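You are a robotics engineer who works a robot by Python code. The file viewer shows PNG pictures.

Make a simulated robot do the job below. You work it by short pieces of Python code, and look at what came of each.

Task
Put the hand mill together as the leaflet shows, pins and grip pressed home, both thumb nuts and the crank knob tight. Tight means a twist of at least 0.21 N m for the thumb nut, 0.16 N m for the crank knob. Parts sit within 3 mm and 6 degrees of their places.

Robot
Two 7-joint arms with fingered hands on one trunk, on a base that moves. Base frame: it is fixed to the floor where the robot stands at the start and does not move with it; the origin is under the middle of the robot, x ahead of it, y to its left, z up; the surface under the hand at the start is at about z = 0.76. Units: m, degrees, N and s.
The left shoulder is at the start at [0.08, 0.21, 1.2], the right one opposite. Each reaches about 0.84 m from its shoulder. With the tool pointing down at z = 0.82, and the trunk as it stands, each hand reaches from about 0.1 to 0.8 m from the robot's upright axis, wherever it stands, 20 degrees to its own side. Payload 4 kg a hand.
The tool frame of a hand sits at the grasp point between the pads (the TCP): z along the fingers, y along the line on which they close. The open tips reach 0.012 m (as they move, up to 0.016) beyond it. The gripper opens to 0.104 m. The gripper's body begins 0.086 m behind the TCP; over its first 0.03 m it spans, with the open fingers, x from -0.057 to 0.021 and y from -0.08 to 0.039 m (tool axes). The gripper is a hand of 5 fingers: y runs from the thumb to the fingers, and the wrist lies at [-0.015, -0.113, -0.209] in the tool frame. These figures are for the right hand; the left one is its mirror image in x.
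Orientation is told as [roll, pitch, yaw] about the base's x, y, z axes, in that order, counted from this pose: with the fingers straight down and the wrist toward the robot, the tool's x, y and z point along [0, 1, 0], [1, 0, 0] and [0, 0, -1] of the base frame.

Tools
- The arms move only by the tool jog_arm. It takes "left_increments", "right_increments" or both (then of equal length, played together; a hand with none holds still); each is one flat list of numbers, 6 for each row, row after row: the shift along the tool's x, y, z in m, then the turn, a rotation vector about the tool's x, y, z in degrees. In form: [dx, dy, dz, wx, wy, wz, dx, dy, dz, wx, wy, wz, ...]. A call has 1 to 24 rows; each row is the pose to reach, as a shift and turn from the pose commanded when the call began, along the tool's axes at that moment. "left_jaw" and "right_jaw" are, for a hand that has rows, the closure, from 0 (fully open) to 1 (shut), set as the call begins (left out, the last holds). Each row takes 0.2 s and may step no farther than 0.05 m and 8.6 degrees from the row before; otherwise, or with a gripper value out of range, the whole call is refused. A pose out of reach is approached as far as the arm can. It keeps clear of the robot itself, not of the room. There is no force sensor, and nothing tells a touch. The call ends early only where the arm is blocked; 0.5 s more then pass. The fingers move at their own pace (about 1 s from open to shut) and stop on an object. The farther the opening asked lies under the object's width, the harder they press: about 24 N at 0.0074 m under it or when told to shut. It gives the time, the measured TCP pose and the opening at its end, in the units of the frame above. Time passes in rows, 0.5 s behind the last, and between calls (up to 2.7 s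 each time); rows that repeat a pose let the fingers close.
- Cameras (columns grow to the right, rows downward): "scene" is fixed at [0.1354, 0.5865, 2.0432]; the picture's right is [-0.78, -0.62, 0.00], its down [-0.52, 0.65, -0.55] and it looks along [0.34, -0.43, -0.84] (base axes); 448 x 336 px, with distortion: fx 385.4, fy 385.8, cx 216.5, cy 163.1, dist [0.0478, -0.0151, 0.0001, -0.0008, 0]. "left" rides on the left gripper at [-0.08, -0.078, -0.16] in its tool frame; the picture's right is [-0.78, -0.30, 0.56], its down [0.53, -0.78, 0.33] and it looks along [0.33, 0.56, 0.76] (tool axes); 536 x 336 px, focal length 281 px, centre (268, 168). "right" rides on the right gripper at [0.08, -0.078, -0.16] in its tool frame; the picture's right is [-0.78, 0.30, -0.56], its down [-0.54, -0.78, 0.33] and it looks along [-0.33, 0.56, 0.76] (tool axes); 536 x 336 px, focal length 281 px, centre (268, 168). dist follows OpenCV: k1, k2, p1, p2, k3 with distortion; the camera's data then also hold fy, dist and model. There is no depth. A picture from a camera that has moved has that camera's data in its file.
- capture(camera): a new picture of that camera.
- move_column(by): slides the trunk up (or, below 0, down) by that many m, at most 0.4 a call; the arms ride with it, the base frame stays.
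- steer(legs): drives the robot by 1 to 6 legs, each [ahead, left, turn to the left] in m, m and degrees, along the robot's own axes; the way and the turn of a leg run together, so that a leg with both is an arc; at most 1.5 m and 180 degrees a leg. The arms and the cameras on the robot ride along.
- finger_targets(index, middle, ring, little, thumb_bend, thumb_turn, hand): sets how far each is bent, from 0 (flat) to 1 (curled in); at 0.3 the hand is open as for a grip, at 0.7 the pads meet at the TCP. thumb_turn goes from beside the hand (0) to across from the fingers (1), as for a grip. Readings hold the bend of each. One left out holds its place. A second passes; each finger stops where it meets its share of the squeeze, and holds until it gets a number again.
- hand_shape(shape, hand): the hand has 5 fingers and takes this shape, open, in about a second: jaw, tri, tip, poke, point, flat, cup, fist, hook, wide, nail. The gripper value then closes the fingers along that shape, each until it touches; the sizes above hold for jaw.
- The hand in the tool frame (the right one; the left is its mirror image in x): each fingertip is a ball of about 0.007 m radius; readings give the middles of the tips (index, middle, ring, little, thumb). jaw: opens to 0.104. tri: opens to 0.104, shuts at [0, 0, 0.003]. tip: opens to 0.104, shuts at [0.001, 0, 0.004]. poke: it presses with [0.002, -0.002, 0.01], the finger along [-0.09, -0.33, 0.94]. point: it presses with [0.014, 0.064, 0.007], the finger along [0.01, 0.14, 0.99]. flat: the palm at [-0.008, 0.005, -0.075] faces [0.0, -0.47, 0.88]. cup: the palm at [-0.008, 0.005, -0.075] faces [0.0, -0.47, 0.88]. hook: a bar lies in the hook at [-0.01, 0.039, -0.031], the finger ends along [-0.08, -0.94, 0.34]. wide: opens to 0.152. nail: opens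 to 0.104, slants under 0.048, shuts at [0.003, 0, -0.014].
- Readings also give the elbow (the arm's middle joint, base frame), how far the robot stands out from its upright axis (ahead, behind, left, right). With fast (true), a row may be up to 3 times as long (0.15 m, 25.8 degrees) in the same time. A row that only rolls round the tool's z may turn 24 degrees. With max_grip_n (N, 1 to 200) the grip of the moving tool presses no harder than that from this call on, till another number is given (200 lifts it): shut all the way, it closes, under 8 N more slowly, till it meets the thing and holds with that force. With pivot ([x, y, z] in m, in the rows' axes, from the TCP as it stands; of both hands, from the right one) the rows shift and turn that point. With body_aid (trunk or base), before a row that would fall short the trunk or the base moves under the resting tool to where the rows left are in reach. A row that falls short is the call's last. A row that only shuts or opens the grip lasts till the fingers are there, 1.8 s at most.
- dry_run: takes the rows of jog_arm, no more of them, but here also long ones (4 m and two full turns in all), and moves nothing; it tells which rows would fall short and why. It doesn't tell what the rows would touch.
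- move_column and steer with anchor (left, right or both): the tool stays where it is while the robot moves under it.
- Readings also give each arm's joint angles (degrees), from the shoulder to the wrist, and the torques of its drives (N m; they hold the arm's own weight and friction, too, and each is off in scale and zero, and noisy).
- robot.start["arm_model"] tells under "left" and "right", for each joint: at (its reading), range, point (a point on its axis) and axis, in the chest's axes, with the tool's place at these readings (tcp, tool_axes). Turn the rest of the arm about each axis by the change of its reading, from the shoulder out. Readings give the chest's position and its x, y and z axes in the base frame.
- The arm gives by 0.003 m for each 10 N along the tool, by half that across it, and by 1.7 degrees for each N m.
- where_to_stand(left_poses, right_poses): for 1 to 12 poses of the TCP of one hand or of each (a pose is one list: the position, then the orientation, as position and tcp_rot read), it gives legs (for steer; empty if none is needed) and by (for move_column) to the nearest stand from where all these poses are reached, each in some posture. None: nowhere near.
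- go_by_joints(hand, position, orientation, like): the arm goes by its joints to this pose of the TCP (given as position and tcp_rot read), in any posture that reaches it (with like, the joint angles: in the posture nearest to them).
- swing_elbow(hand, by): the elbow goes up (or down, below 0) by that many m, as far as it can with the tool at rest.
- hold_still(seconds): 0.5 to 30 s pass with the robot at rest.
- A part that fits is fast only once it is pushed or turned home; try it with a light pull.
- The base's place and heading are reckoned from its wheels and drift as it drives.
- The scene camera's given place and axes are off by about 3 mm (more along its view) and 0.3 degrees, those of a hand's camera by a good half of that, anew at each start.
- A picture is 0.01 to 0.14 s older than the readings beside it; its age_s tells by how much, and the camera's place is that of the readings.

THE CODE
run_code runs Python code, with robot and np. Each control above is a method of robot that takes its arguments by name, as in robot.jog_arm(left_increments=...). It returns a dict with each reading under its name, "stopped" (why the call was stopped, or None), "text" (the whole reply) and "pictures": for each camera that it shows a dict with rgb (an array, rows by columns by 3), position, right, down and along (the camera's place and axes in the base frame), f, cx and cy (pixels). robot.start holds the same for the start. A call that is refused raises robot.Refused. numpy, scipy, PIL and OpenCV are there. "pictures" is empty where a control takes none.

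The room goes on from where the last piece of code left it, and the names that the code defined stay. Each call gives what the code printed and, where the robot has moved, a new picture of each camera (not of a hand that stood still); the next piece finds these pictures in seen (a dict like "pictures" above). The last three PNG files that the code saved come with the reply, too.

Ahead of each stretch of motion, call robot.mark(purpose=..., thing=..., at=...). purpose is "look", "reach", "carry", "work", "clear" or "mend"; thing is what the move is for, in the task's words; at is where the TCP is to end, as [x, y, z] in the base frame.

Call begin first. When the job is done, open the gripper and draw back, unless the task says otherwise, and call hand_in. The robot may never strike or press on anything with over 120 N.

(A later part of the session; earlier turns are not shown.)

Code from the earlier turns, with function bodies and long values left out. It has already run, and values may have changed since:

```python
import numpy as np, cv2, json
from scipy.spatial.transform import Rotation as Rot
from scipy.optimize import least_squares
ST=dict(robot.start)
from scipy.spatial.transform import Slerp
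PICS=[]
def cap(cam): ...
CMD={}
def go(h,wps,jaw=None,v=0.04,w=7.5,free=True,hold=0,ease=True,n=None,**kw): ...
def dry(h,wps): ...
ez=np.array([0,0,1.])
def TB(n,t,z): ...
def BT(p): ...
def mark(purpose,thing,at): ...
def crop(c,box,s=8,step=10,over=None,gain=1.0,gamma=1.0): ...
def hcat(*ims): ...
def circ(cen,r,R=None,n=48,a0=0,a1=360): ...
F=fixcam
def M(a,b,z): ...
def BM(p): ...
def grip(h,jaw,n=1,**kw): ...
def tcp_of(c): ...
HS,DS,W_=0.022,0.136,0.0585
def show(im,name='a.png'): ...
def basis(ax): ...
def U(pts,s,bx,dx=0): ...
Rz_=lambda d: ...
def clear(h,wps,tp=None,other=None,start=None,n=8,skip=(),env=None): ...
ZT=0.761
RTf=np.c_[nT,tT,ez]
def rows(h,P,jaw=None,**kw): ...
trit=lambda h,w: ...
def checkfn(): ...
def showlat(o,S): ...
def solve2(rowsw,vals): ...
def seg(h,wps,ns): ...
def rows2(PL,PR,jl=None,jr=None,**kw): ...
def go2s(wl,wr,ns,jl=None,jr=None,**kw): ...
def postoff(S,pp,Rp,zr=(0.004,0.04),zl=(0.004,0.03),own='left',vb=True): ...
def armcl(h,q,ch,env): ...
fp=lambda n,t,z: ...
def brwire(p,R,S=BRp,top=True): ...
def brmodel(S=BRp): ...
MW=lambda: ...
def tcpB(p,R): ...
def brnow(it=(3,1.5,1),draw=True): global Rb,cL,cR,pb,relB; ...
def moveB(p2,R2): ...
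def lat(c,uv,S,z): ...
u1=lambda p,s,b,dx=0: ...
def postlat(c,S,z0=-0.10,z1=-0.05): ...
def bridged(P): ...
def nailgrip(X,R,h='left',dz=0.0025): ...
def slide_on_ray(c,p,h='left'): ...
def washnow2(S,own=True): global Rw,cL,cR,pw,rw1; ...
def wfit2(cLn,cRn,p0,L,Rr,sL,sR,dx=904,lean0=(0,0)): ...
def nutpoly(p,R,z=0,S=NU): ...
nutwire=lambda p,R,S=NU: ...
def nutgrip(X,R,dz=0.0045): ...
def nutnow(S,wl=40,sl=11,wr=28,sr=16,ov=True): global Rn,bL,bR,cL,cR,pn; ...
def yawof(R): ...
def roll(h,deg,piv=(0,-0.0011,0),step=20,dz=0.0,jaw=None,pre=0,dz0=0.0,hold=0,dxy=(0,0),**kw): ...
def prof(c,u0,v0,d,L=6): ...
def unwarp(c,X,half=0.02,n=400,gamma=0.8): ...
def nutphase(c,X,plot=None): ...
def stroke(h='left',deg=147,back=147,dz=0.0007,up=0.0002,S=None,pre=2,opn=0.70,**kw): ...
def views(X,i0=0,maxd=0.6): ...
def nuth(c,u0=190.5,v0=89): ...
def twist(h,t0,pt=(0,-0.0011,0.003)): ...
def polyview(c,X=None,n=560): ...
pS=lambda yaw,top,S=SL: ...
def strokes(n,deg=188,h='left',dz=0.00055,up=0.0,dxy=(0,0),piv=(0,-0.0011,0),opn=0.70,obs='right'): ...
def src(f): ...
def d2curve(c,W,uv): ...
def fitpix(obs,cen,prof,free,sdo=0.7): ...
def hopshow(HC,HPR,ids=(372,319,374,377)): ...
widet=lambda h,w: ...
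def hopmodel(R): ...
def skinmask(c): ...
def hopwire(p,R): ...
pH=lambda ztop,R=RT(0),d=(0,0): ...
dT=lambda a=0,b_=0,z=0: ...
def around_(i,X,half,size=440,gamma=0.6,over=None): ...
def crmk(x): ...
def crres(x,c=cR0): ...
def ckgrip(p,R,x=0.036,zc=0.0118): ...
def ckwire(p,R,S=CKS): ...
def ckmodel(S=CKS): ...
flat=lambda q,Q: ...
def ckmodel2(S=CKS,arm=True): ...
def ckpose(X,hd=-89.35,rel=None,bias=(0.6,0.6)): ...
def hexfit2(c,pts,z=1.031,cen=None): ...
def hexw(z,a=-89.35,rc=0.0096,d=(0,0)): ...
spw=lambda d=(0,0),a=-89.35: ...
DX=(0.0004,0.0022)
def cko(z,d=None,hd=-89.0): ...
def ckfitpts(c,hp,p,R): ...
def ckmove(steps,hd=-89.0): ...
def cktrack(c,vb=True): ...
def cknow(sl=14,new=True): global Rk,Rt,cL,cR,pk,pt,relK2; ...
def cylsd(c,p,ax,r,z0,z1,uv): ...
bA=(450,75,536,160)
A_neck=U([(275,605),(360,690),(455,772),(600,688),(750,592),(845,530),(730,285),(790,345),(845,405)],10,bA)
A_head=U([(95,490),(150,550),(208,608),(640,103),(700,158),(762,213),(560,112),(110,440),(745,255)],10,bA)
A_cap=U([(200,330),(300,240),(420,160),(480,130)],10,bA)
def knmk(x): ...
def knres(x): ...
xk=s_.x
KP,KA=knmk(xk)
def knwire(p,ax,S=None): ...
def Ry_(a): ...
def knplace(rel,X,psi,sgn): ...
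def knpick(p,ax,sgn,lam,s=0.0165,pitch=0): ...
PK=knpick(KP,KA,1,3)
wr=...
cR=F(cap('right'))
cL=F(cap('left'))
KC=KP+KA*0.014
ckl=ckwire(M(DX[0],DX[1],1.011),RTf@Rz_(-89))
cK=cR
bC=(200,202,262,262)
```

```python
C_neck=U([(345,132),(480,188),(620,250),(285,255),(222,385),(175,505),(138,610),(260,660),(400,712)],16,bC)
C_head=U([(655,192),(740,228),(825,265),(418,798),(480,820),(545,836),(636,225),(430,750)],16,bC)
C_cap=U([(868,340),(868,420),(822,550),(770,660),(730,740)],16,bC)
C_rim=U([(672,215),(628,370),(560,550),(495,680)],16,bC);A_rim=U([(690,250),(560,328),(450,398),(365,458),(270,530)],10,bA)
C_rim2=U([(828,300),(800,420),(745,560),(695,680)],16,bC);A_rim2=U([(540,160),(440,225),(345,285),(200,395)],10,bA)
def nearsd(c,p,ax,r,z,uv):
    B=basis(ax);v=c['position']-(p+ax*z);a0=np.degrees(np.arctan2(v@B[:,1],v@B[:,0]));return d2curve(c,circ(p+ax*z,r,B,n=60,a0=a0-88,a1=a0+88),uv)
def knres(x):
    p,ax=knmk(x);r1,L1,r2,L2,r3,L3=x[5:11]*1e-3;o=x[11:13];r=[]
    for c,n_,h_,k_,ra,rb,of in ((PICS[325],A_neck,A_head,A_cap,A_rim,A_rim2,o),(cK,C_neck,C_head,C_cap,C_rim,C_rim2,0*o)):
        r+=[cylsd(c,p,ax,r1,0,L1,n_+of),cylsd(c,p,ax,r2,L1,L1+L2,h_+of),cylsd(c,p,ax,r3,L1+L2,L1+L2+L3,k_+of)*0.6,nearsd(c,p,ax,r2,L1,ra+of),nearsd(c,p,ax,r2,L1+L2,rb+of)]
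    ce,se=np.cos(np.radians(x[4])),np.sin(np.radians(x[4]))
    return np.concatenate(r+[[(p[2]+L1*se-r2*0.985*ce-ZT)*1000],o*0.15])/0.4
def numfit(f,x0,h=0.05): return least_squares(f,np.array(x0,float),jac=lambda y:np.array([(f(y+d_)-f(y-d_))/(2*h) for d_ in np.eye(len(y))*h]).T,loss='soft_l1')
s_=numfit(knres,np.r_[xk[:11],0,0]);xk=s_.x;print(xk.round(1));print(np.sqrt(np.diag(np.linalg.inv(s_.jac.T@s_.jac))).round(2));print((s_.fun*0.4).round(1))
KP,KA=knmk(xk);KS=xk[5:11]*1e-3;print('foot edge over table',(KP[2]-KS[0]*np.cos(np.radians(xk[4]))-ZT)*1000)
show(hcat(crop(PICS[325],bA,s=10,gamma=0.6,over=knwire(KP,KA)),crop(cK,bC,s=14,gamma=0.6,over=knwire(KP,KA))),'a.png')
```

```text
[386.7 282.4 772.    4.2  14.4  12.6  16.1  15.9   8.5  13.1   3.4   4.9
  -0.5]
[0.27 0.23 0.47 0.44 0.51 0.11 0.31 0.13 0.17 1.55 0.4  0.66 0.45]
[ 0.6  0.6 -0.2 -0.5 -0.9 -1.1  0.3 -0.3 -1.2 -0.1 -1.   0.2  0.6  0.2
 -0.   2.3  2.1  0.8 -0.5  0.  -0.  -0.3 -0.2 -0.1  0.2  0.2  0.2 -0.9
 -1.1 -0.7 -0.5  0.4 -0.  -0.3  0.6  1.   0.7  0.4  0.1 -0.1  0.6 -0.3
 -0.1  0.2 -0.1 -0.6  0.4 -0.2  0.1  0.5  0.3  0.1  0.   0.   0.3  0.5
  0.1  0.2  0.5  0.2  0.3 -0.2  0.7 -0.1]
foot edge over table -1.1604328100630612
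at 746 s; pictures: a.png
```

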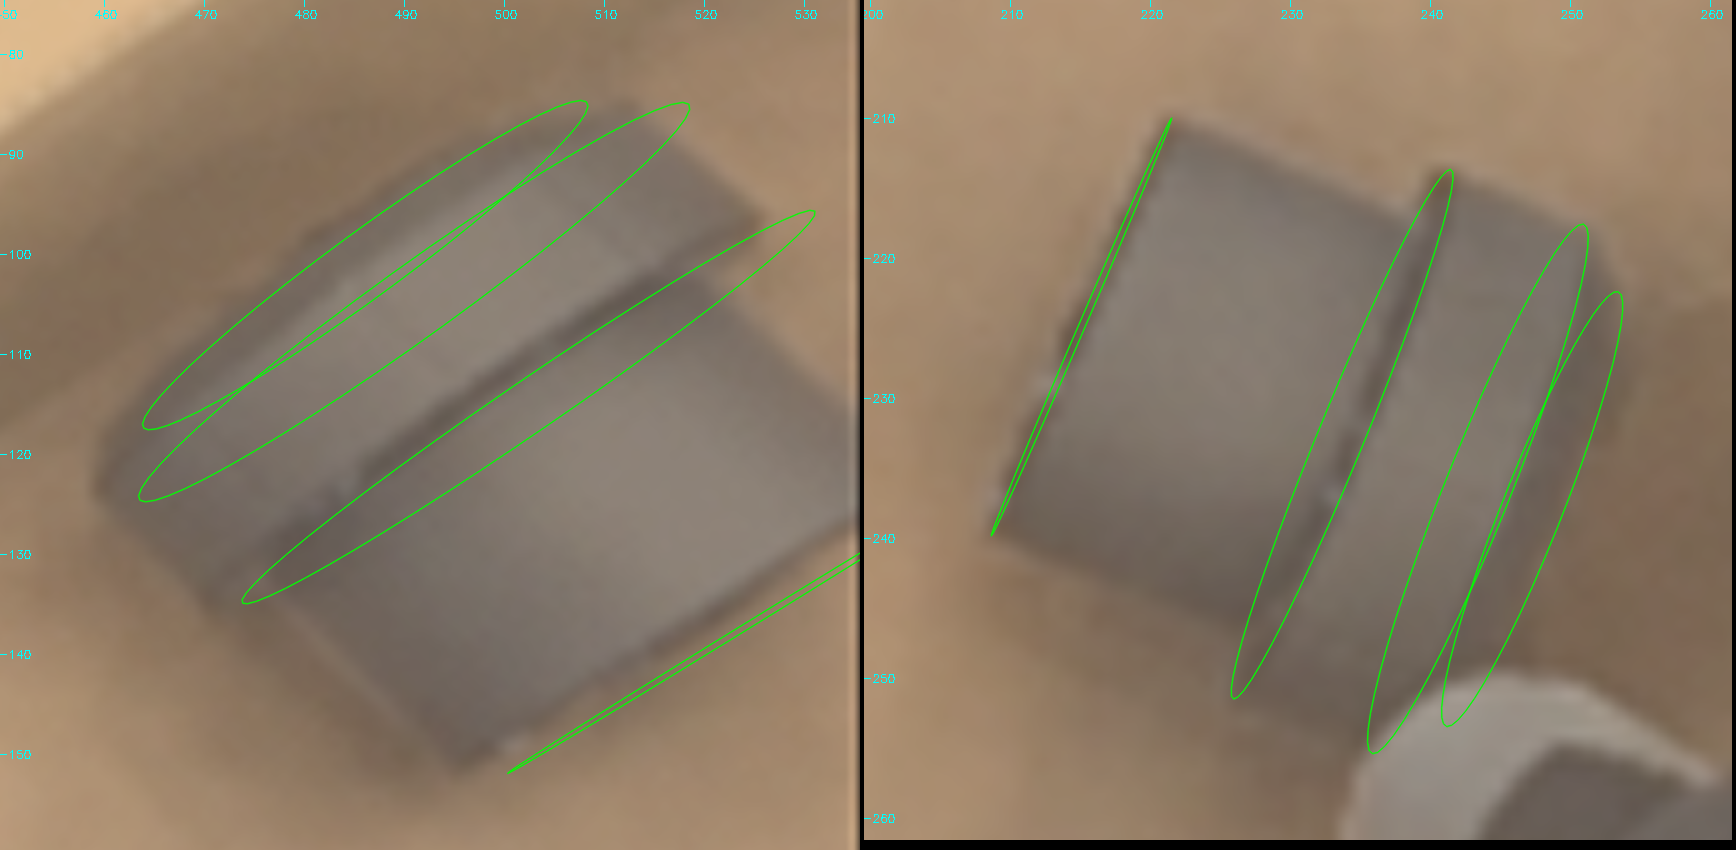

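```python
xk[4]=13.2;xk[2]=772.6;KP,KA=knmk(xk)
Pg=knpick(KP,KA,1,3,s=0.0155);print(BT(Pg[0]),yawof(Pg[1]))
go('right',[(Pg[0]+0.015*ez+dT(0.001,0),Pg[1],0.015),(Pg[0]+dT(0.001,0),Pg[1],0.008)],hold=1)
cR=F(cap('right'));im0=crop(cR,(215,165,305,255),s=10,gamma=0.55,over=knwire(KP,KA))
T0r=np.array(ST['right_joint torques'])
show(im0,'a.png')
pt,Rt=tcp_of(cR);print((Rt.T@(KP+KA*0.0155-pt)*1000).round(1))
```

```text
[0.4019 0.2845 0.7796] 94.18351474156867
right T [0.402  0.2841 0.7789] w 0.0416 err mm [-0.9 -0.4 -0.7] deg [ 0.  -0.2 -0.1] t 747.5
pic 442 right
[ 0.1 -1.3  3.1]
at 748 s; pictures: scene, right, a.png
```

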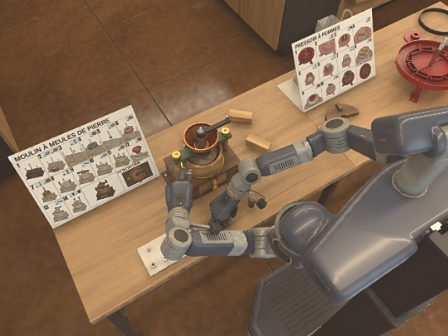

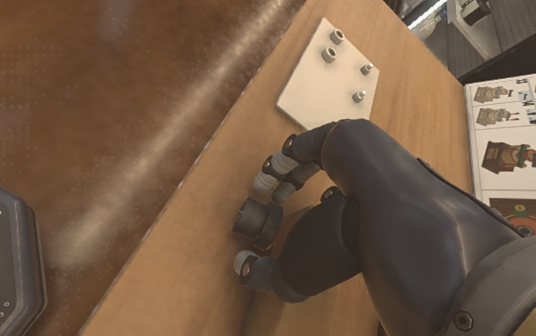

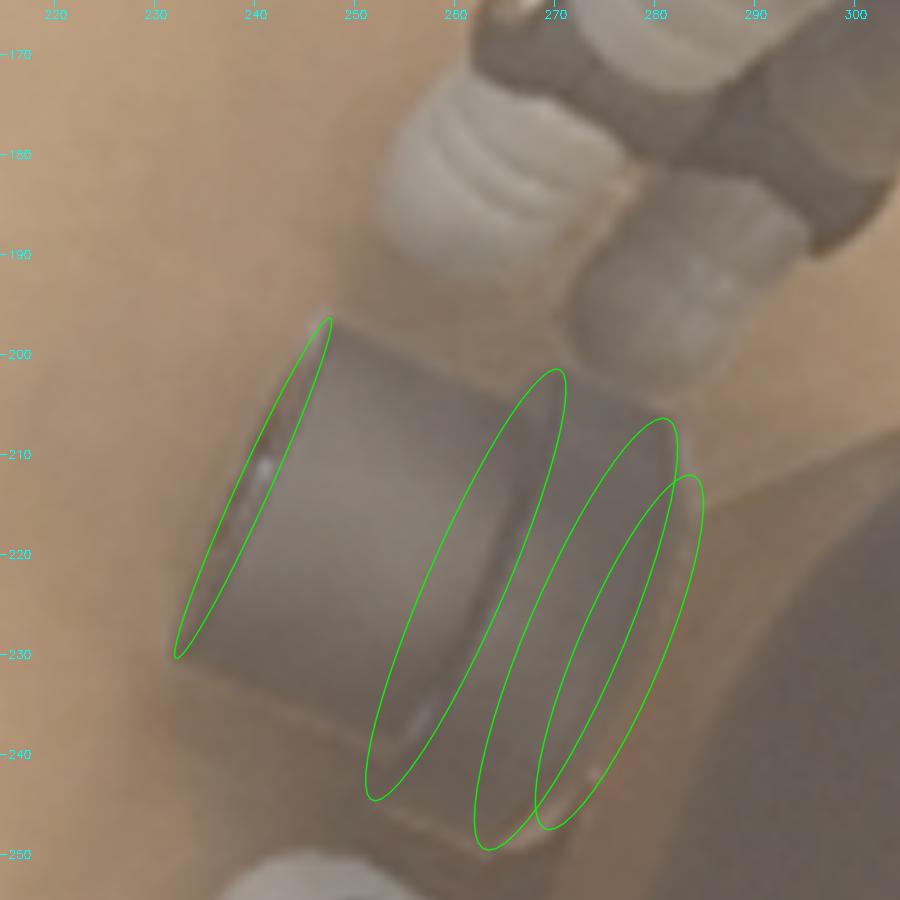

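```python
grip('right',1,2,max_grip_n=12)
cR=F(cap('right'));bD=(215,170,305,260);show(hcat(crop(cR,bD,s=10,gamma=0.55,over=knwire(KP,KA)),crop(cR,bD,s=10,gamma=0.5)),'a.png')
```

```text
right grip w 0.0257 bend [0.63, 0.59, 0.96, 0.97, 0.59, 1.0] err [-0.4 -1.6 -0.3] t 748.8
[[ 0.0085  0.0166  0.0036]
 [-0.0086  0.0213  0.0042]
 [-0.0252 -0.0073 -0.0577]
 [-0.0351 -0.0081 -0.0627]
 [-0.0003 -0.023   0.0028]]
pic 443 right
at 749 s; pictures: scene, right, a.png
```

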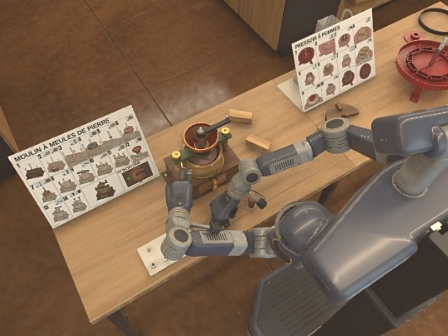

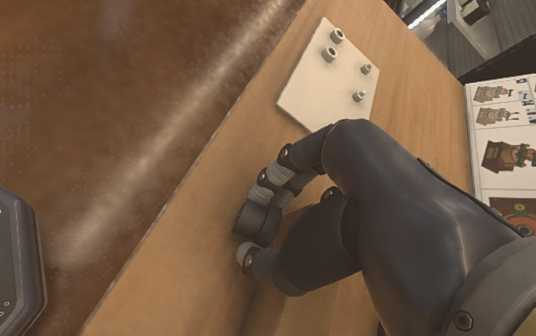

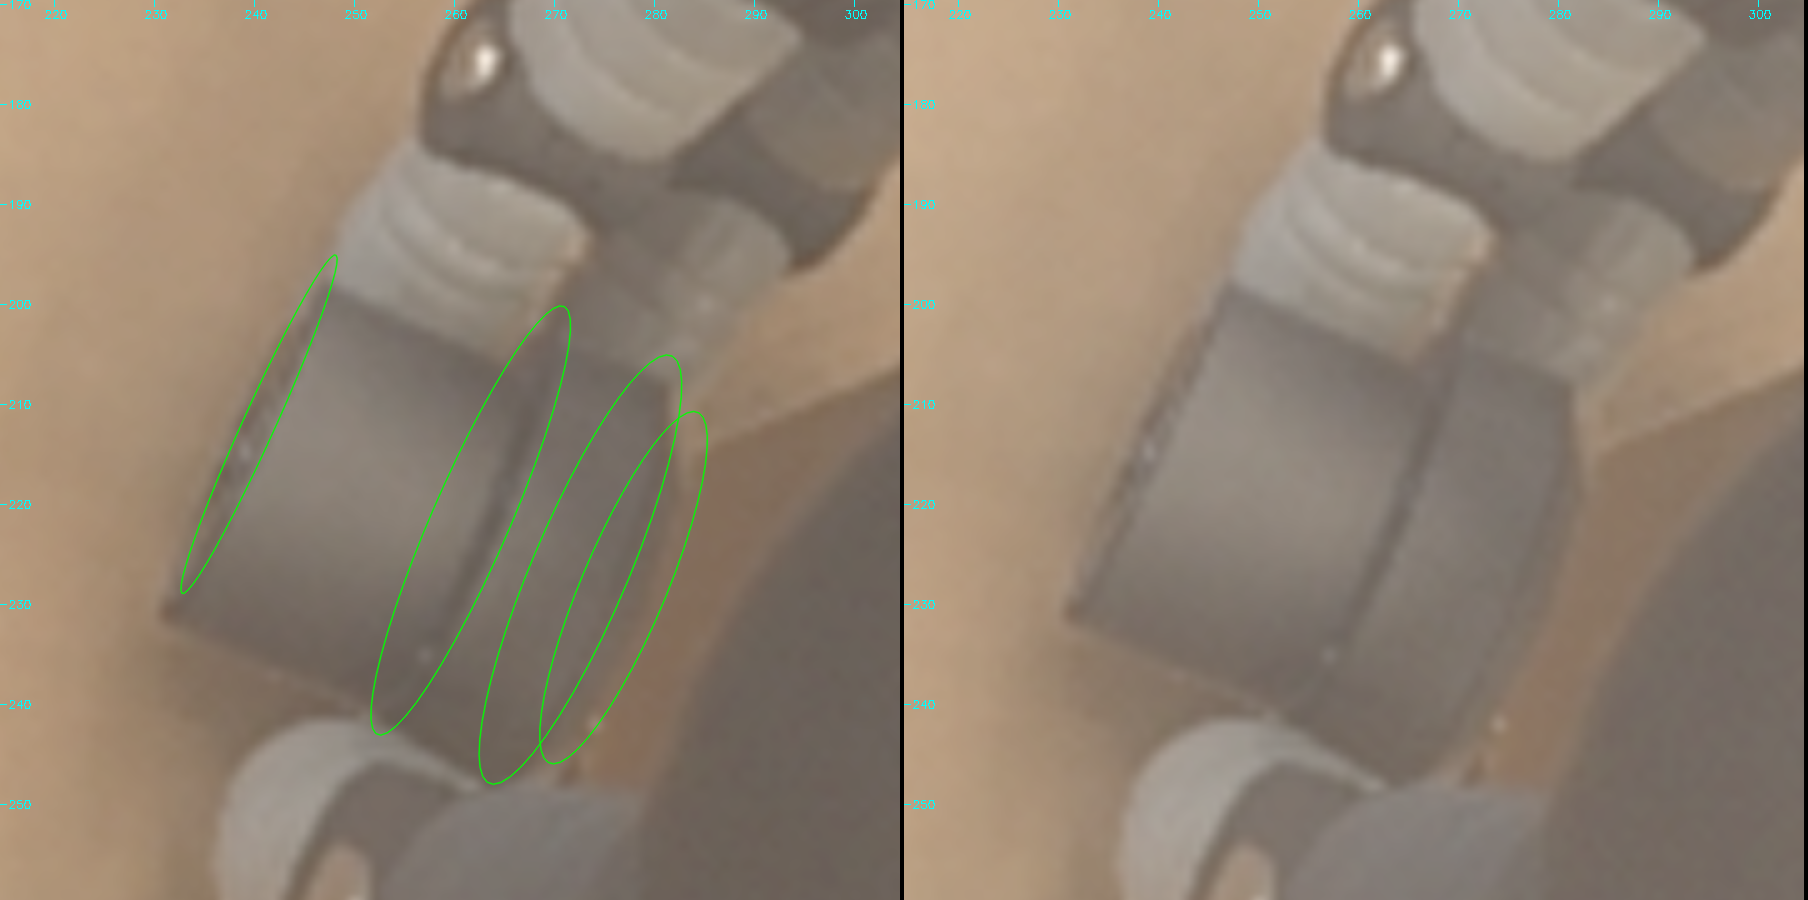

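```python
pt,Rt=tcp_of(cR)
D_neck=U([(330,288),(420,325),(505,360),(160,615),(250,658),(330,692),(275,370),(215,475),(180,550)],10,bD)
D_head=U([(560,345),(610,360),(668,385)],10,bD);D_cap=U([(683,470),(668,580),(625,675)],10,bD);D_rim=U([(548,380),(520,500),(475,610)],10,bD)
def knfit(c,p,ax,neck,head,cap_,rim,sde=3):
    B=basis(ax)
    def mk(x): a=ax+B[:,0]*np.radians(x[3])+B[:,1]*np.radians(x[4]);return p+x[:3]*1e-3,a/np.linalg.norm(a)
    v=(p-c['position'])/np.linalg.norm(p-c['position'])
    def f(x):
        q,a=mk(x);r1,L1,r2,L2,r3,L3=KS;r=[cylsd(c,q,a,r1,0,L1,neck)]
        if len(head): r.append(cylsd(c,q,a,r2,L1,L1+L2,head))
        if len(cap_): r.append(cylsd(c,q,a,r3,L1+L2,L1+L2+L3,cap_)*0.4)
        if len(rim): r.append(nearsd(c,q,a,r2,L1,rim)*0.6)
        return np.r_[np.concatenate(r)/0.4,x[:3]@v/0.7,x[3:]/sde]
    s=numfit(f,np.zeros(5));print(s.x.round(1),(s.fun*0.4).round(1));return mk(s.x)
kp,ka=knfit(cR,KP,KA,D_neck,D_head,D_cap,D_rim);relN=(Rt.T@(kp-pt),Rt.T@ka);print(relN)
PSI=108
def knat(z,d=(0,0),rel=None): return knplace(rel or relN,M(DS[0]+d[0],DS[1]+d[1],z),PSI,1)
DS=(0.0002,0.001)
p0,R0=CMD['right'];Ph=knat(1.054)
sl_=Slerp([0,1],Rot.from_matrix([R0,Ph[1]]))
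wr=[(p0+0.035*ez,R0),(TB(0.43,0.25,0.93),sl_(0.3).as_matrix()),(TB(0.52,0.225,1.07),sl_(0.8).as_matrix()),(Ph[0]+dT(-0.03,-0.008,0.014),Ph[1]),(Ph[0]+0.004*ez,Ph[1]),Ph]
clear('right',wr+[knat(1.036)],tp=trit('right',0.026),skip=('knob',))
print(dry('right',wr+[knat(1.036)])['text'][:100])
```

```text
[-0.6 -1.8 -0.7  0.2 -0.4] [-0.3  0.1  0.5  0.4  0.1 -0.1 -0.9 -0.   0.4 -0.6  0.1  0.6 -0.4  0.
 -0.1 -0.3  0.2  0.3 -0.1  0.  -0. ]
(array([ 0.0149, -0.002 ,  0.0084]), array([-0.9622, -0.0054, -0.2724]))
right {'spindle': (6, np.float64(7.0), 51), 'hub': (7, np.float64(7.0), 19), 'sleeve': (11, np.float64(7.0), 19), 'table': (12, np.float64(0.12), 27), 'crank': (21, np.float64(7.0), 51), 'block': (25, np.float64(0.12), 33)}
every row is in reach
right fingertips at the last pose, as now bent (base frame): [[0.673, 0.017, 1.044], [0.678, 0.022, 1.06], [0.622, -0.002, 1.092], [0.619, -0.003, 1.104], [0.672, -0.022, 1.052]]
every row is in reach
right fingertips at the last pose, as now bent (base frame): [[0.673, 0.017, 1
at 749 s; pictures: scene
```

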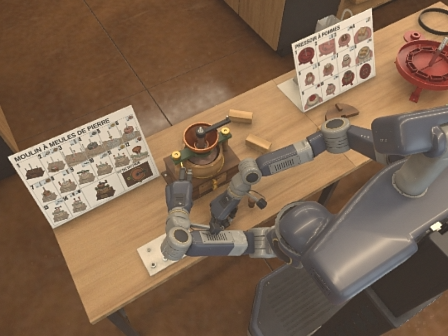

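```python
mark('carry','crank knob',knat(1.037)[0])
go('right',[(wr[0][0],wr[0][1],0.014)])
cR2=F(cap('right'))
dif=np.abs(cR2['rgb'][200:240,240:275].astype(float)-cR['rgb'][200:240,240:275]).mean();print('width',ST['right_width'],'diff',dif)
show(hcat(crop(cR,bD,s=10,gamma=0.5),crop(cR2,bD,s=10,gamma=0.5)),'c.png')
def knnow(ov=True):
    global cR,cL,pt,Rt,kp,ka,bR_,bL_
    cR=F(cap('right'));cL=F(cap('left'));pt,Rt=tcp_of(cR);kp,ka=pt+Rt@relN[0],Rt@relN[1]
    print('foot',((BM(kp)-[DS[0],DS[1],1.045])*1000).round(1),'lean',np.degrees(BT(ka)[:2]).round(1),np.array(ST['right_fingertips'])[[0,1,4]].tolist(),ST['right_joint angles'])
    bR_=(200,180,290,260);bL_=(255,42,315,100);sp=[(circ(M(DS[0],DS[1],z_),r_),(255,0,0)) for z_,r_ in ((1.045,0.0037),(1.0305,0.0167))]
    show(hcat(crop(cR,bR_,s=11,gamma=0.55),crop(cL,bL_,s=15,gamma=0.7)),'a.png')
    if ov: show(hcat(crop(cR,bR_,s=11,gamma=0.55,over=knwire(kp,ka)+sp),crop(cL,bL_,s=15,gamma=0.7,over=knwire(kp,ka)+sp)),'b.png')
if ST['right_width']>0.022:
    go('right',[wr[1]+(0.035,),wr[2]+(0.03,),wr[3]+(0.02,),wr[4]+(0.012,),wr[5]+(0.006,)],hold=1)
    T0r=np.array(ST['right_joint torques']);knnow()
```

```text
right T [0.4041 0.285  0.814 ] w 0.0237 err mm [ 1.4  0.6 -0.4] deg [ 0.  -0.2 -0.1] t 750.3
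pic 444 right
width 0.0237 diff 2.8176190476190475
right T [0.6227 0.2423 1.071 ] w 0.0236 err mm [-1.7 -0.2  0.4] deg [-0.1  0.2  0.2] t 754.1
pic 445 right
pic 446 left
foot [-2.  -0.5  9.6] lean [0.1 0.1] [[0.0082, 0.0146, 0.0043], [-0.009, 0.0202, 0.0045], [-0.0008, -0.023, 0.0027]] [8.8, 77.8, -90.3, 82.6, 18.9, -21.7, -19.1]
at 754 s; pictures: scene, right, c.png, a.png, b.png
```

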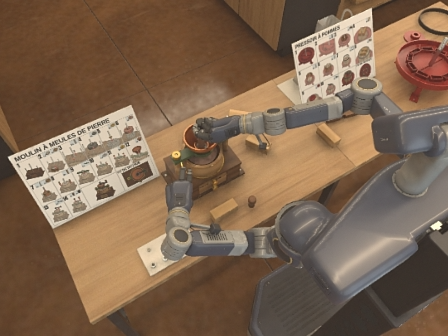

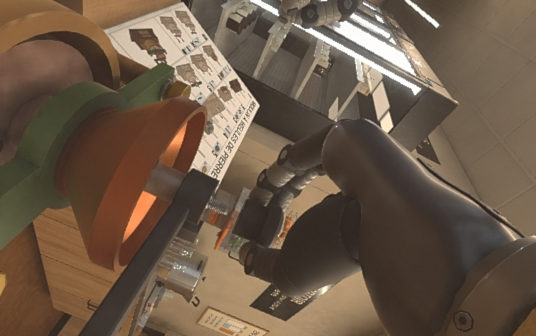

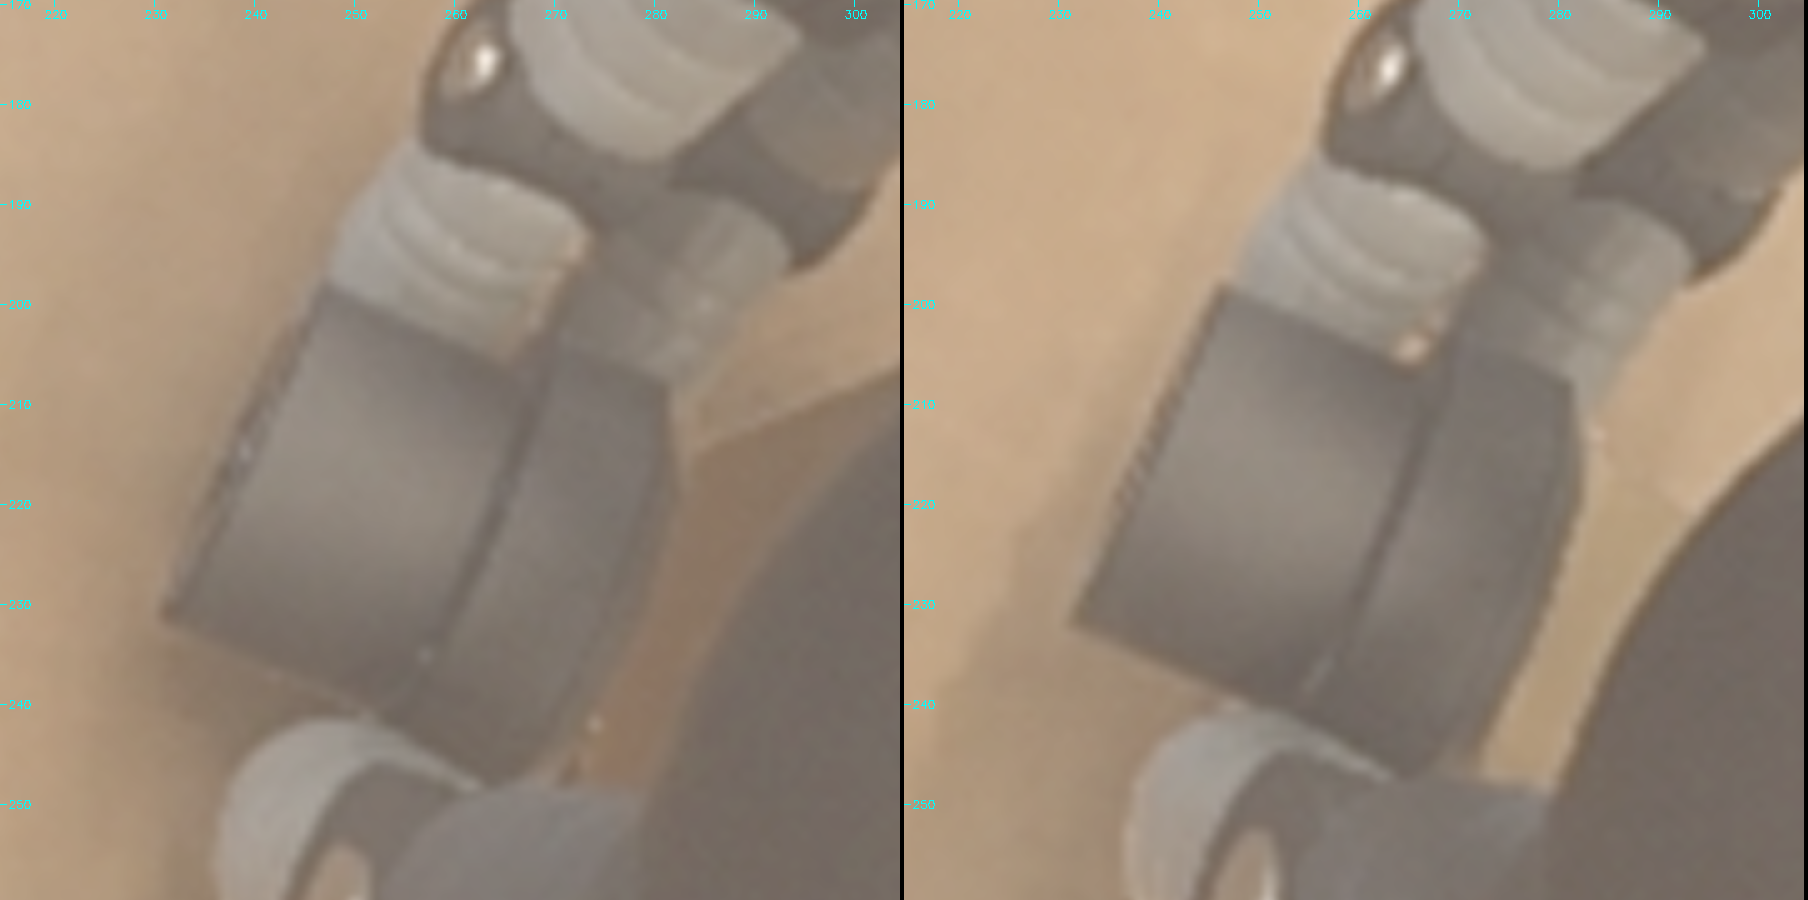

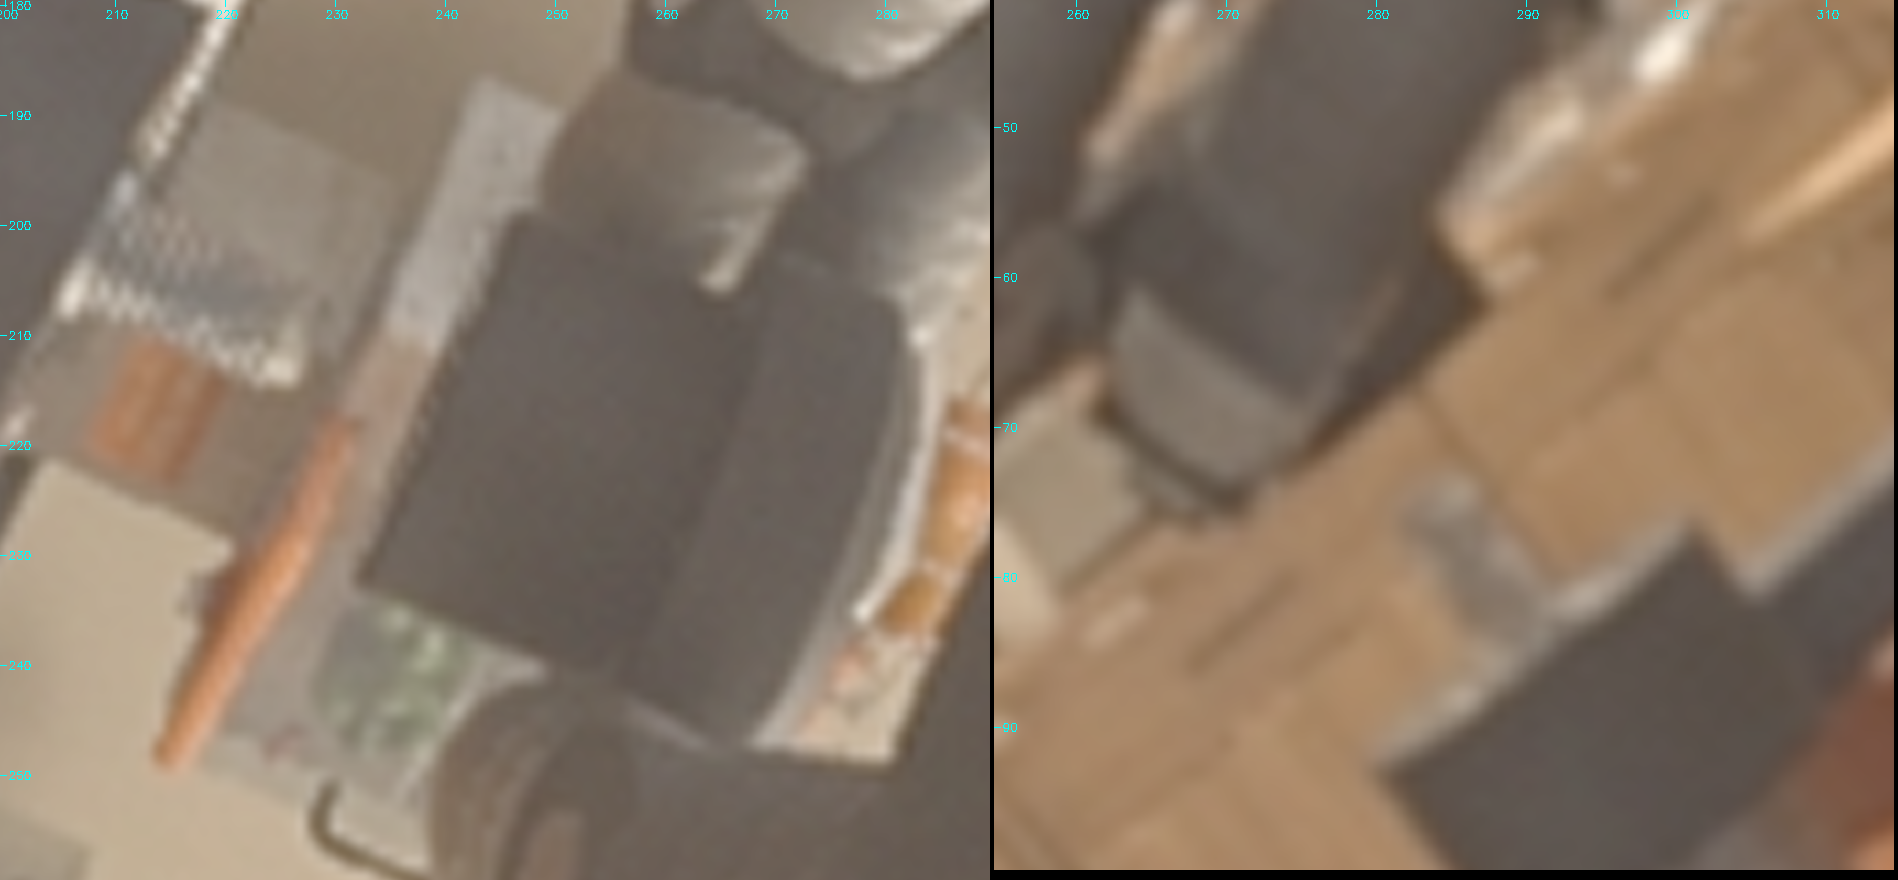

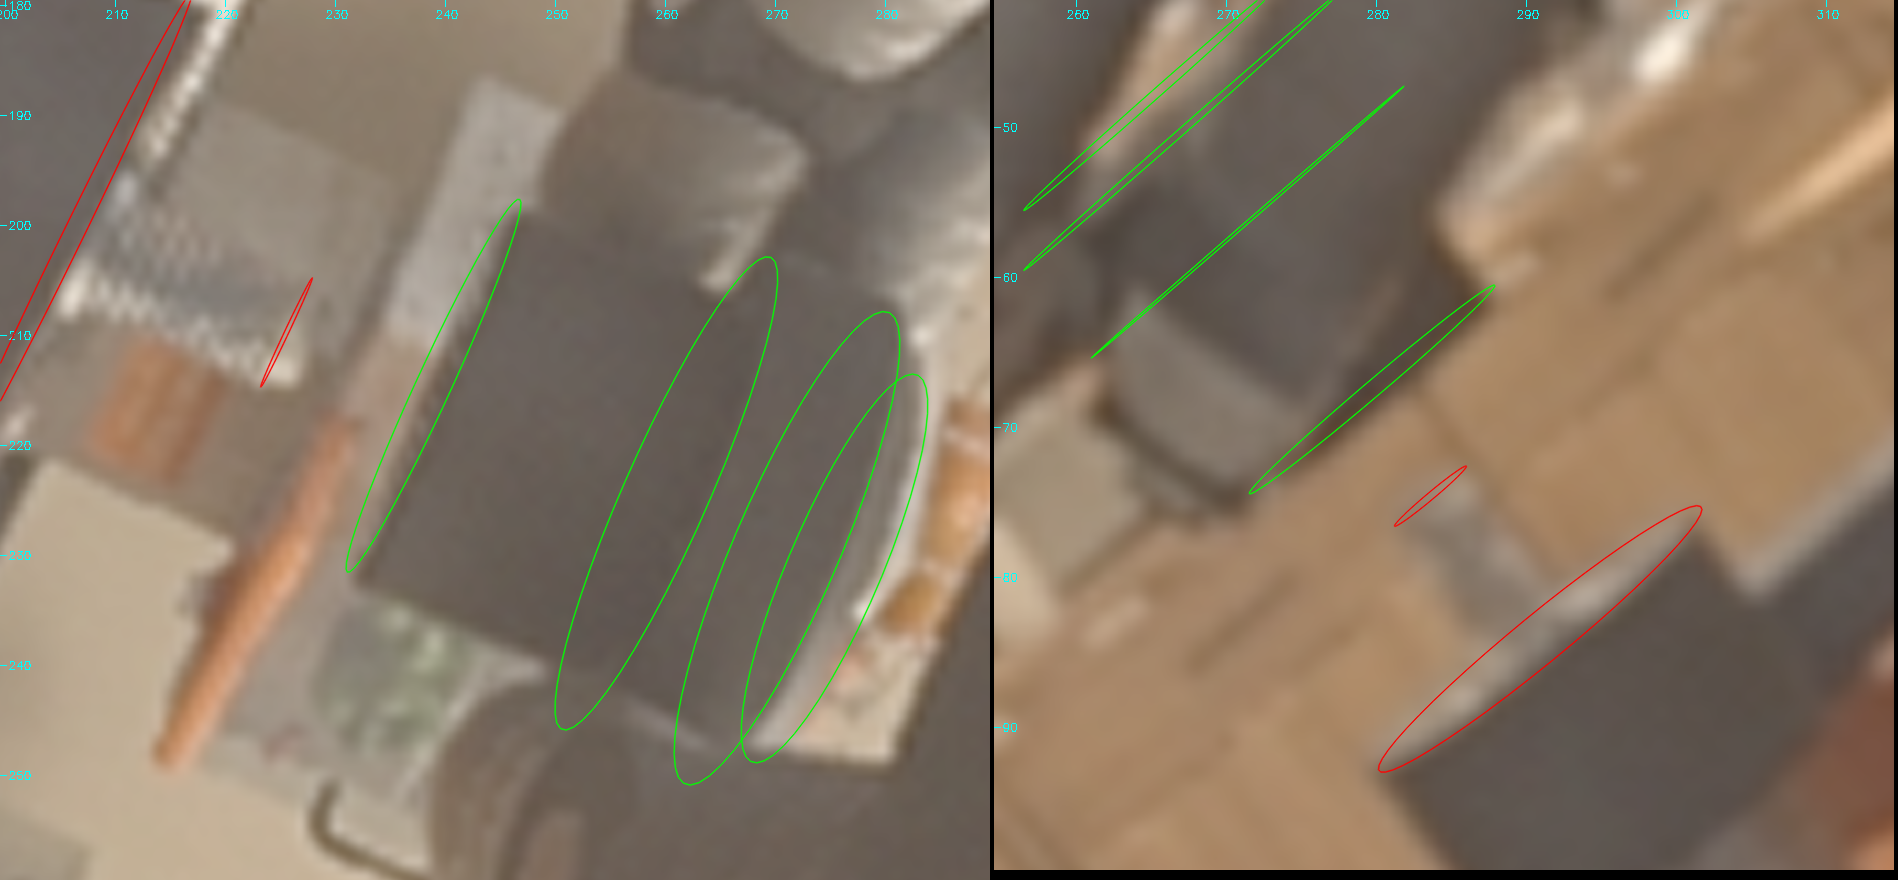

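```python
bE=(180,160,255,240);show(hcat(crop(cR,bE,s=12,gamma=0.9),crop(cL,(262,50,312,100),s=19,gamma=0.9)),'a.png')
src(lat);src(solve2)
```

```text
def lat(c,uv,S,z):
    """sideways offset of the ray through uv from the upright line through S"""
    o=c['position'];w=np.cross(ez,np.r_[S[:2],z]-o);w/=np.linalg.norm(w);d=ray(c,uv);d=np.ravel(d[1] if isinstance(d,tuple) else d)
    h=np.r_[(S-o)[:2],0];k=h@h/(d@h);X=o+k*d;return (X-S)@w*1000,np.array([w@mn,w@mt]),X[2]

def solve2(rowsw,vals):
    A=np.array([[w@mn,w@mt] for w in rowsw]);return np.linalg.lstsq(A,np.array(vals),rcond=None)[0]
at 754 s; pictures: a.png
```

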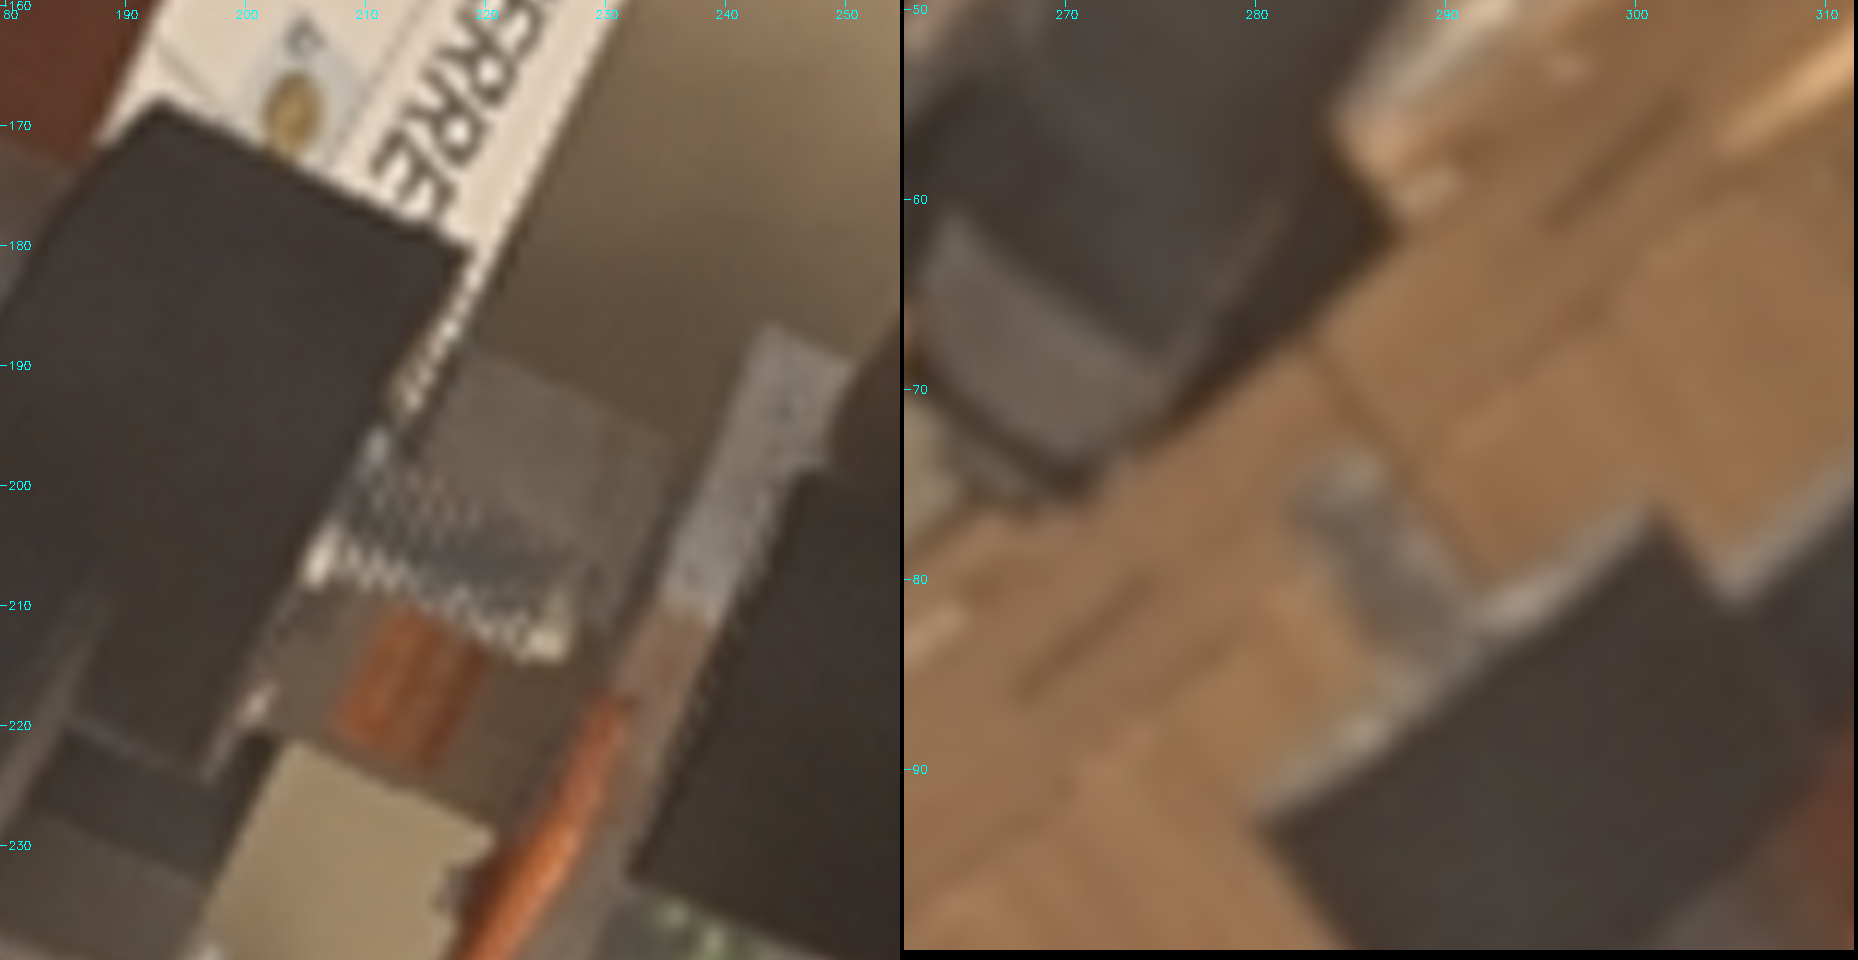

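```python
S0=M(DS[0],DS[1],1.045);bF=(262,50,312,100)
def L_(c,pts,s,bx,dx=0): return [lat(c,u,S0,1.045) for u in U([(x-dx,y) for x,y in pts],s,bx)]
for nm,pts in (('hub L',[(165,100),(300,162),(470,243)]),('hub R',[(205,780)]),('shoulder L,R',[(382,425),(308,590)]),('thread R',[(400,598),(480,633),(555,662)]),('thread L',[(440,480),(520,520)]),('knob L',[(800,475)]),('knob R',[(625,880),(700,912),(800,950)])):
    r_=L_(cR,pts,12,bE);print('right',nm,[round(a[0],1) for a in r_],[round(a[2],4) for a in r_])
print(r_[0][1])
for nm,pts in (('hub L',[(1250,822),(1300,890),(1345,945)]),('hub R',[(1660,510),(1700,560)]),('thread L',[(1285,510),(1330,580),(1380,660)]),('thread R',[(1375,455),(1430,540),(1470,595)]),('knob R',[(1405,235),(1370,185),(1340,145)])):
    r_=L_(cL,pts,19,bF,904);print('left',nm,[round(a[0],1) for a in r_],[round(a[2],4) for a in r_])
print(r_[0][1])
```

```text
right hub L [np.float64(16.7), np.float64(16.8), np.float64(16.7)] [np.float64(1.0127), np.float64(1.0211), np.float64(1.0318)]
right hub R [np.float64(-16.8)] [np.float64(1.0317)]
right shoulder L,R [np.float64(5.1), np.float64(-5.0)] [np.float64(1.0319), np.float64(1.0322)]
right thread R [np.float64(-3.3), np.float64(-3.3), np.float64(-3.0)] [np.float64(1.0371), np.float64(1.042), np.float64(1.0466)]
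right thread L [np.float64(3.6), np.float64(3.5)] [np.float64(1.0362), np.float64(1.0413)]
right knob L [np.float64(12.5)] [np.float64(1.0549)]
right knob R [np.float64(-12.5), np.float64(-12.4), np.float64(-12.1)] [np.float64(1.0555), np.float64(1.0602), np.float64(1.0664)]
[-0.6322  0.7748]
left hub L [np.float64(17.1), np.float64(17.2), np.float64(17.1)] [np.float64(1.0309), np.float64(1.0253), np.float64(1.0206)]
left hub R [np.float64(-15.7), np.float64(-15.8)] [np.float64(1.0297), np.float64(1.0255)]
left thread L [np.float64(3.2), np.float64(3.6), np.float64(4.1)] [np.float64(1.0449), np.float64(1.0396), np.float64(1.0336)]
left thread R [np.float64(-3.4), np.float64(-3.0), np.float64(-2.9)] [np.float64(1.0439), np.float64(1.0375), np.float64(1.0332)]
left knob R [np.float64(-12.9), np.float64(-13.0), np.float64(-13.0)] [np.float64(1.0532), np.float64(1.057), np.float64(1.06)]
[0.4175 0.9087]
at 754 s; pictures: none, as the robot has not moved
```

```python
p0,R0=CMD['right']
rows('right',[(p0+dT(0.0001,0.0005,-z_*1e-3),R0) for z_ in (2,4,6,6)])
knnow(ov=False)
show(hcat(crop(cR,(195,170,270,250),s=12,gamma=0.8),crop(cL,bF,s=19,gamma=0.9)),'a.png')
```

```text
right T [0.6244 0.2439 1.0658] w 0.0236 err [0.2 0.9 1.1] stopped None t 755.1
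pic 447 right
pic 448 left
foot [-1.3  2.1  3.8] lean [0.2 0.1] [[0.0082, 0.0146, 0.0043], [-0.009, 0.0202, 0.0045], [-0.0008, -0.023, 0.0027]] [8.3, 76.6, -90.1, 81.9, 17.9, -21.4, -19.2]
at 755 s; pictures: scene, right, a.png
```

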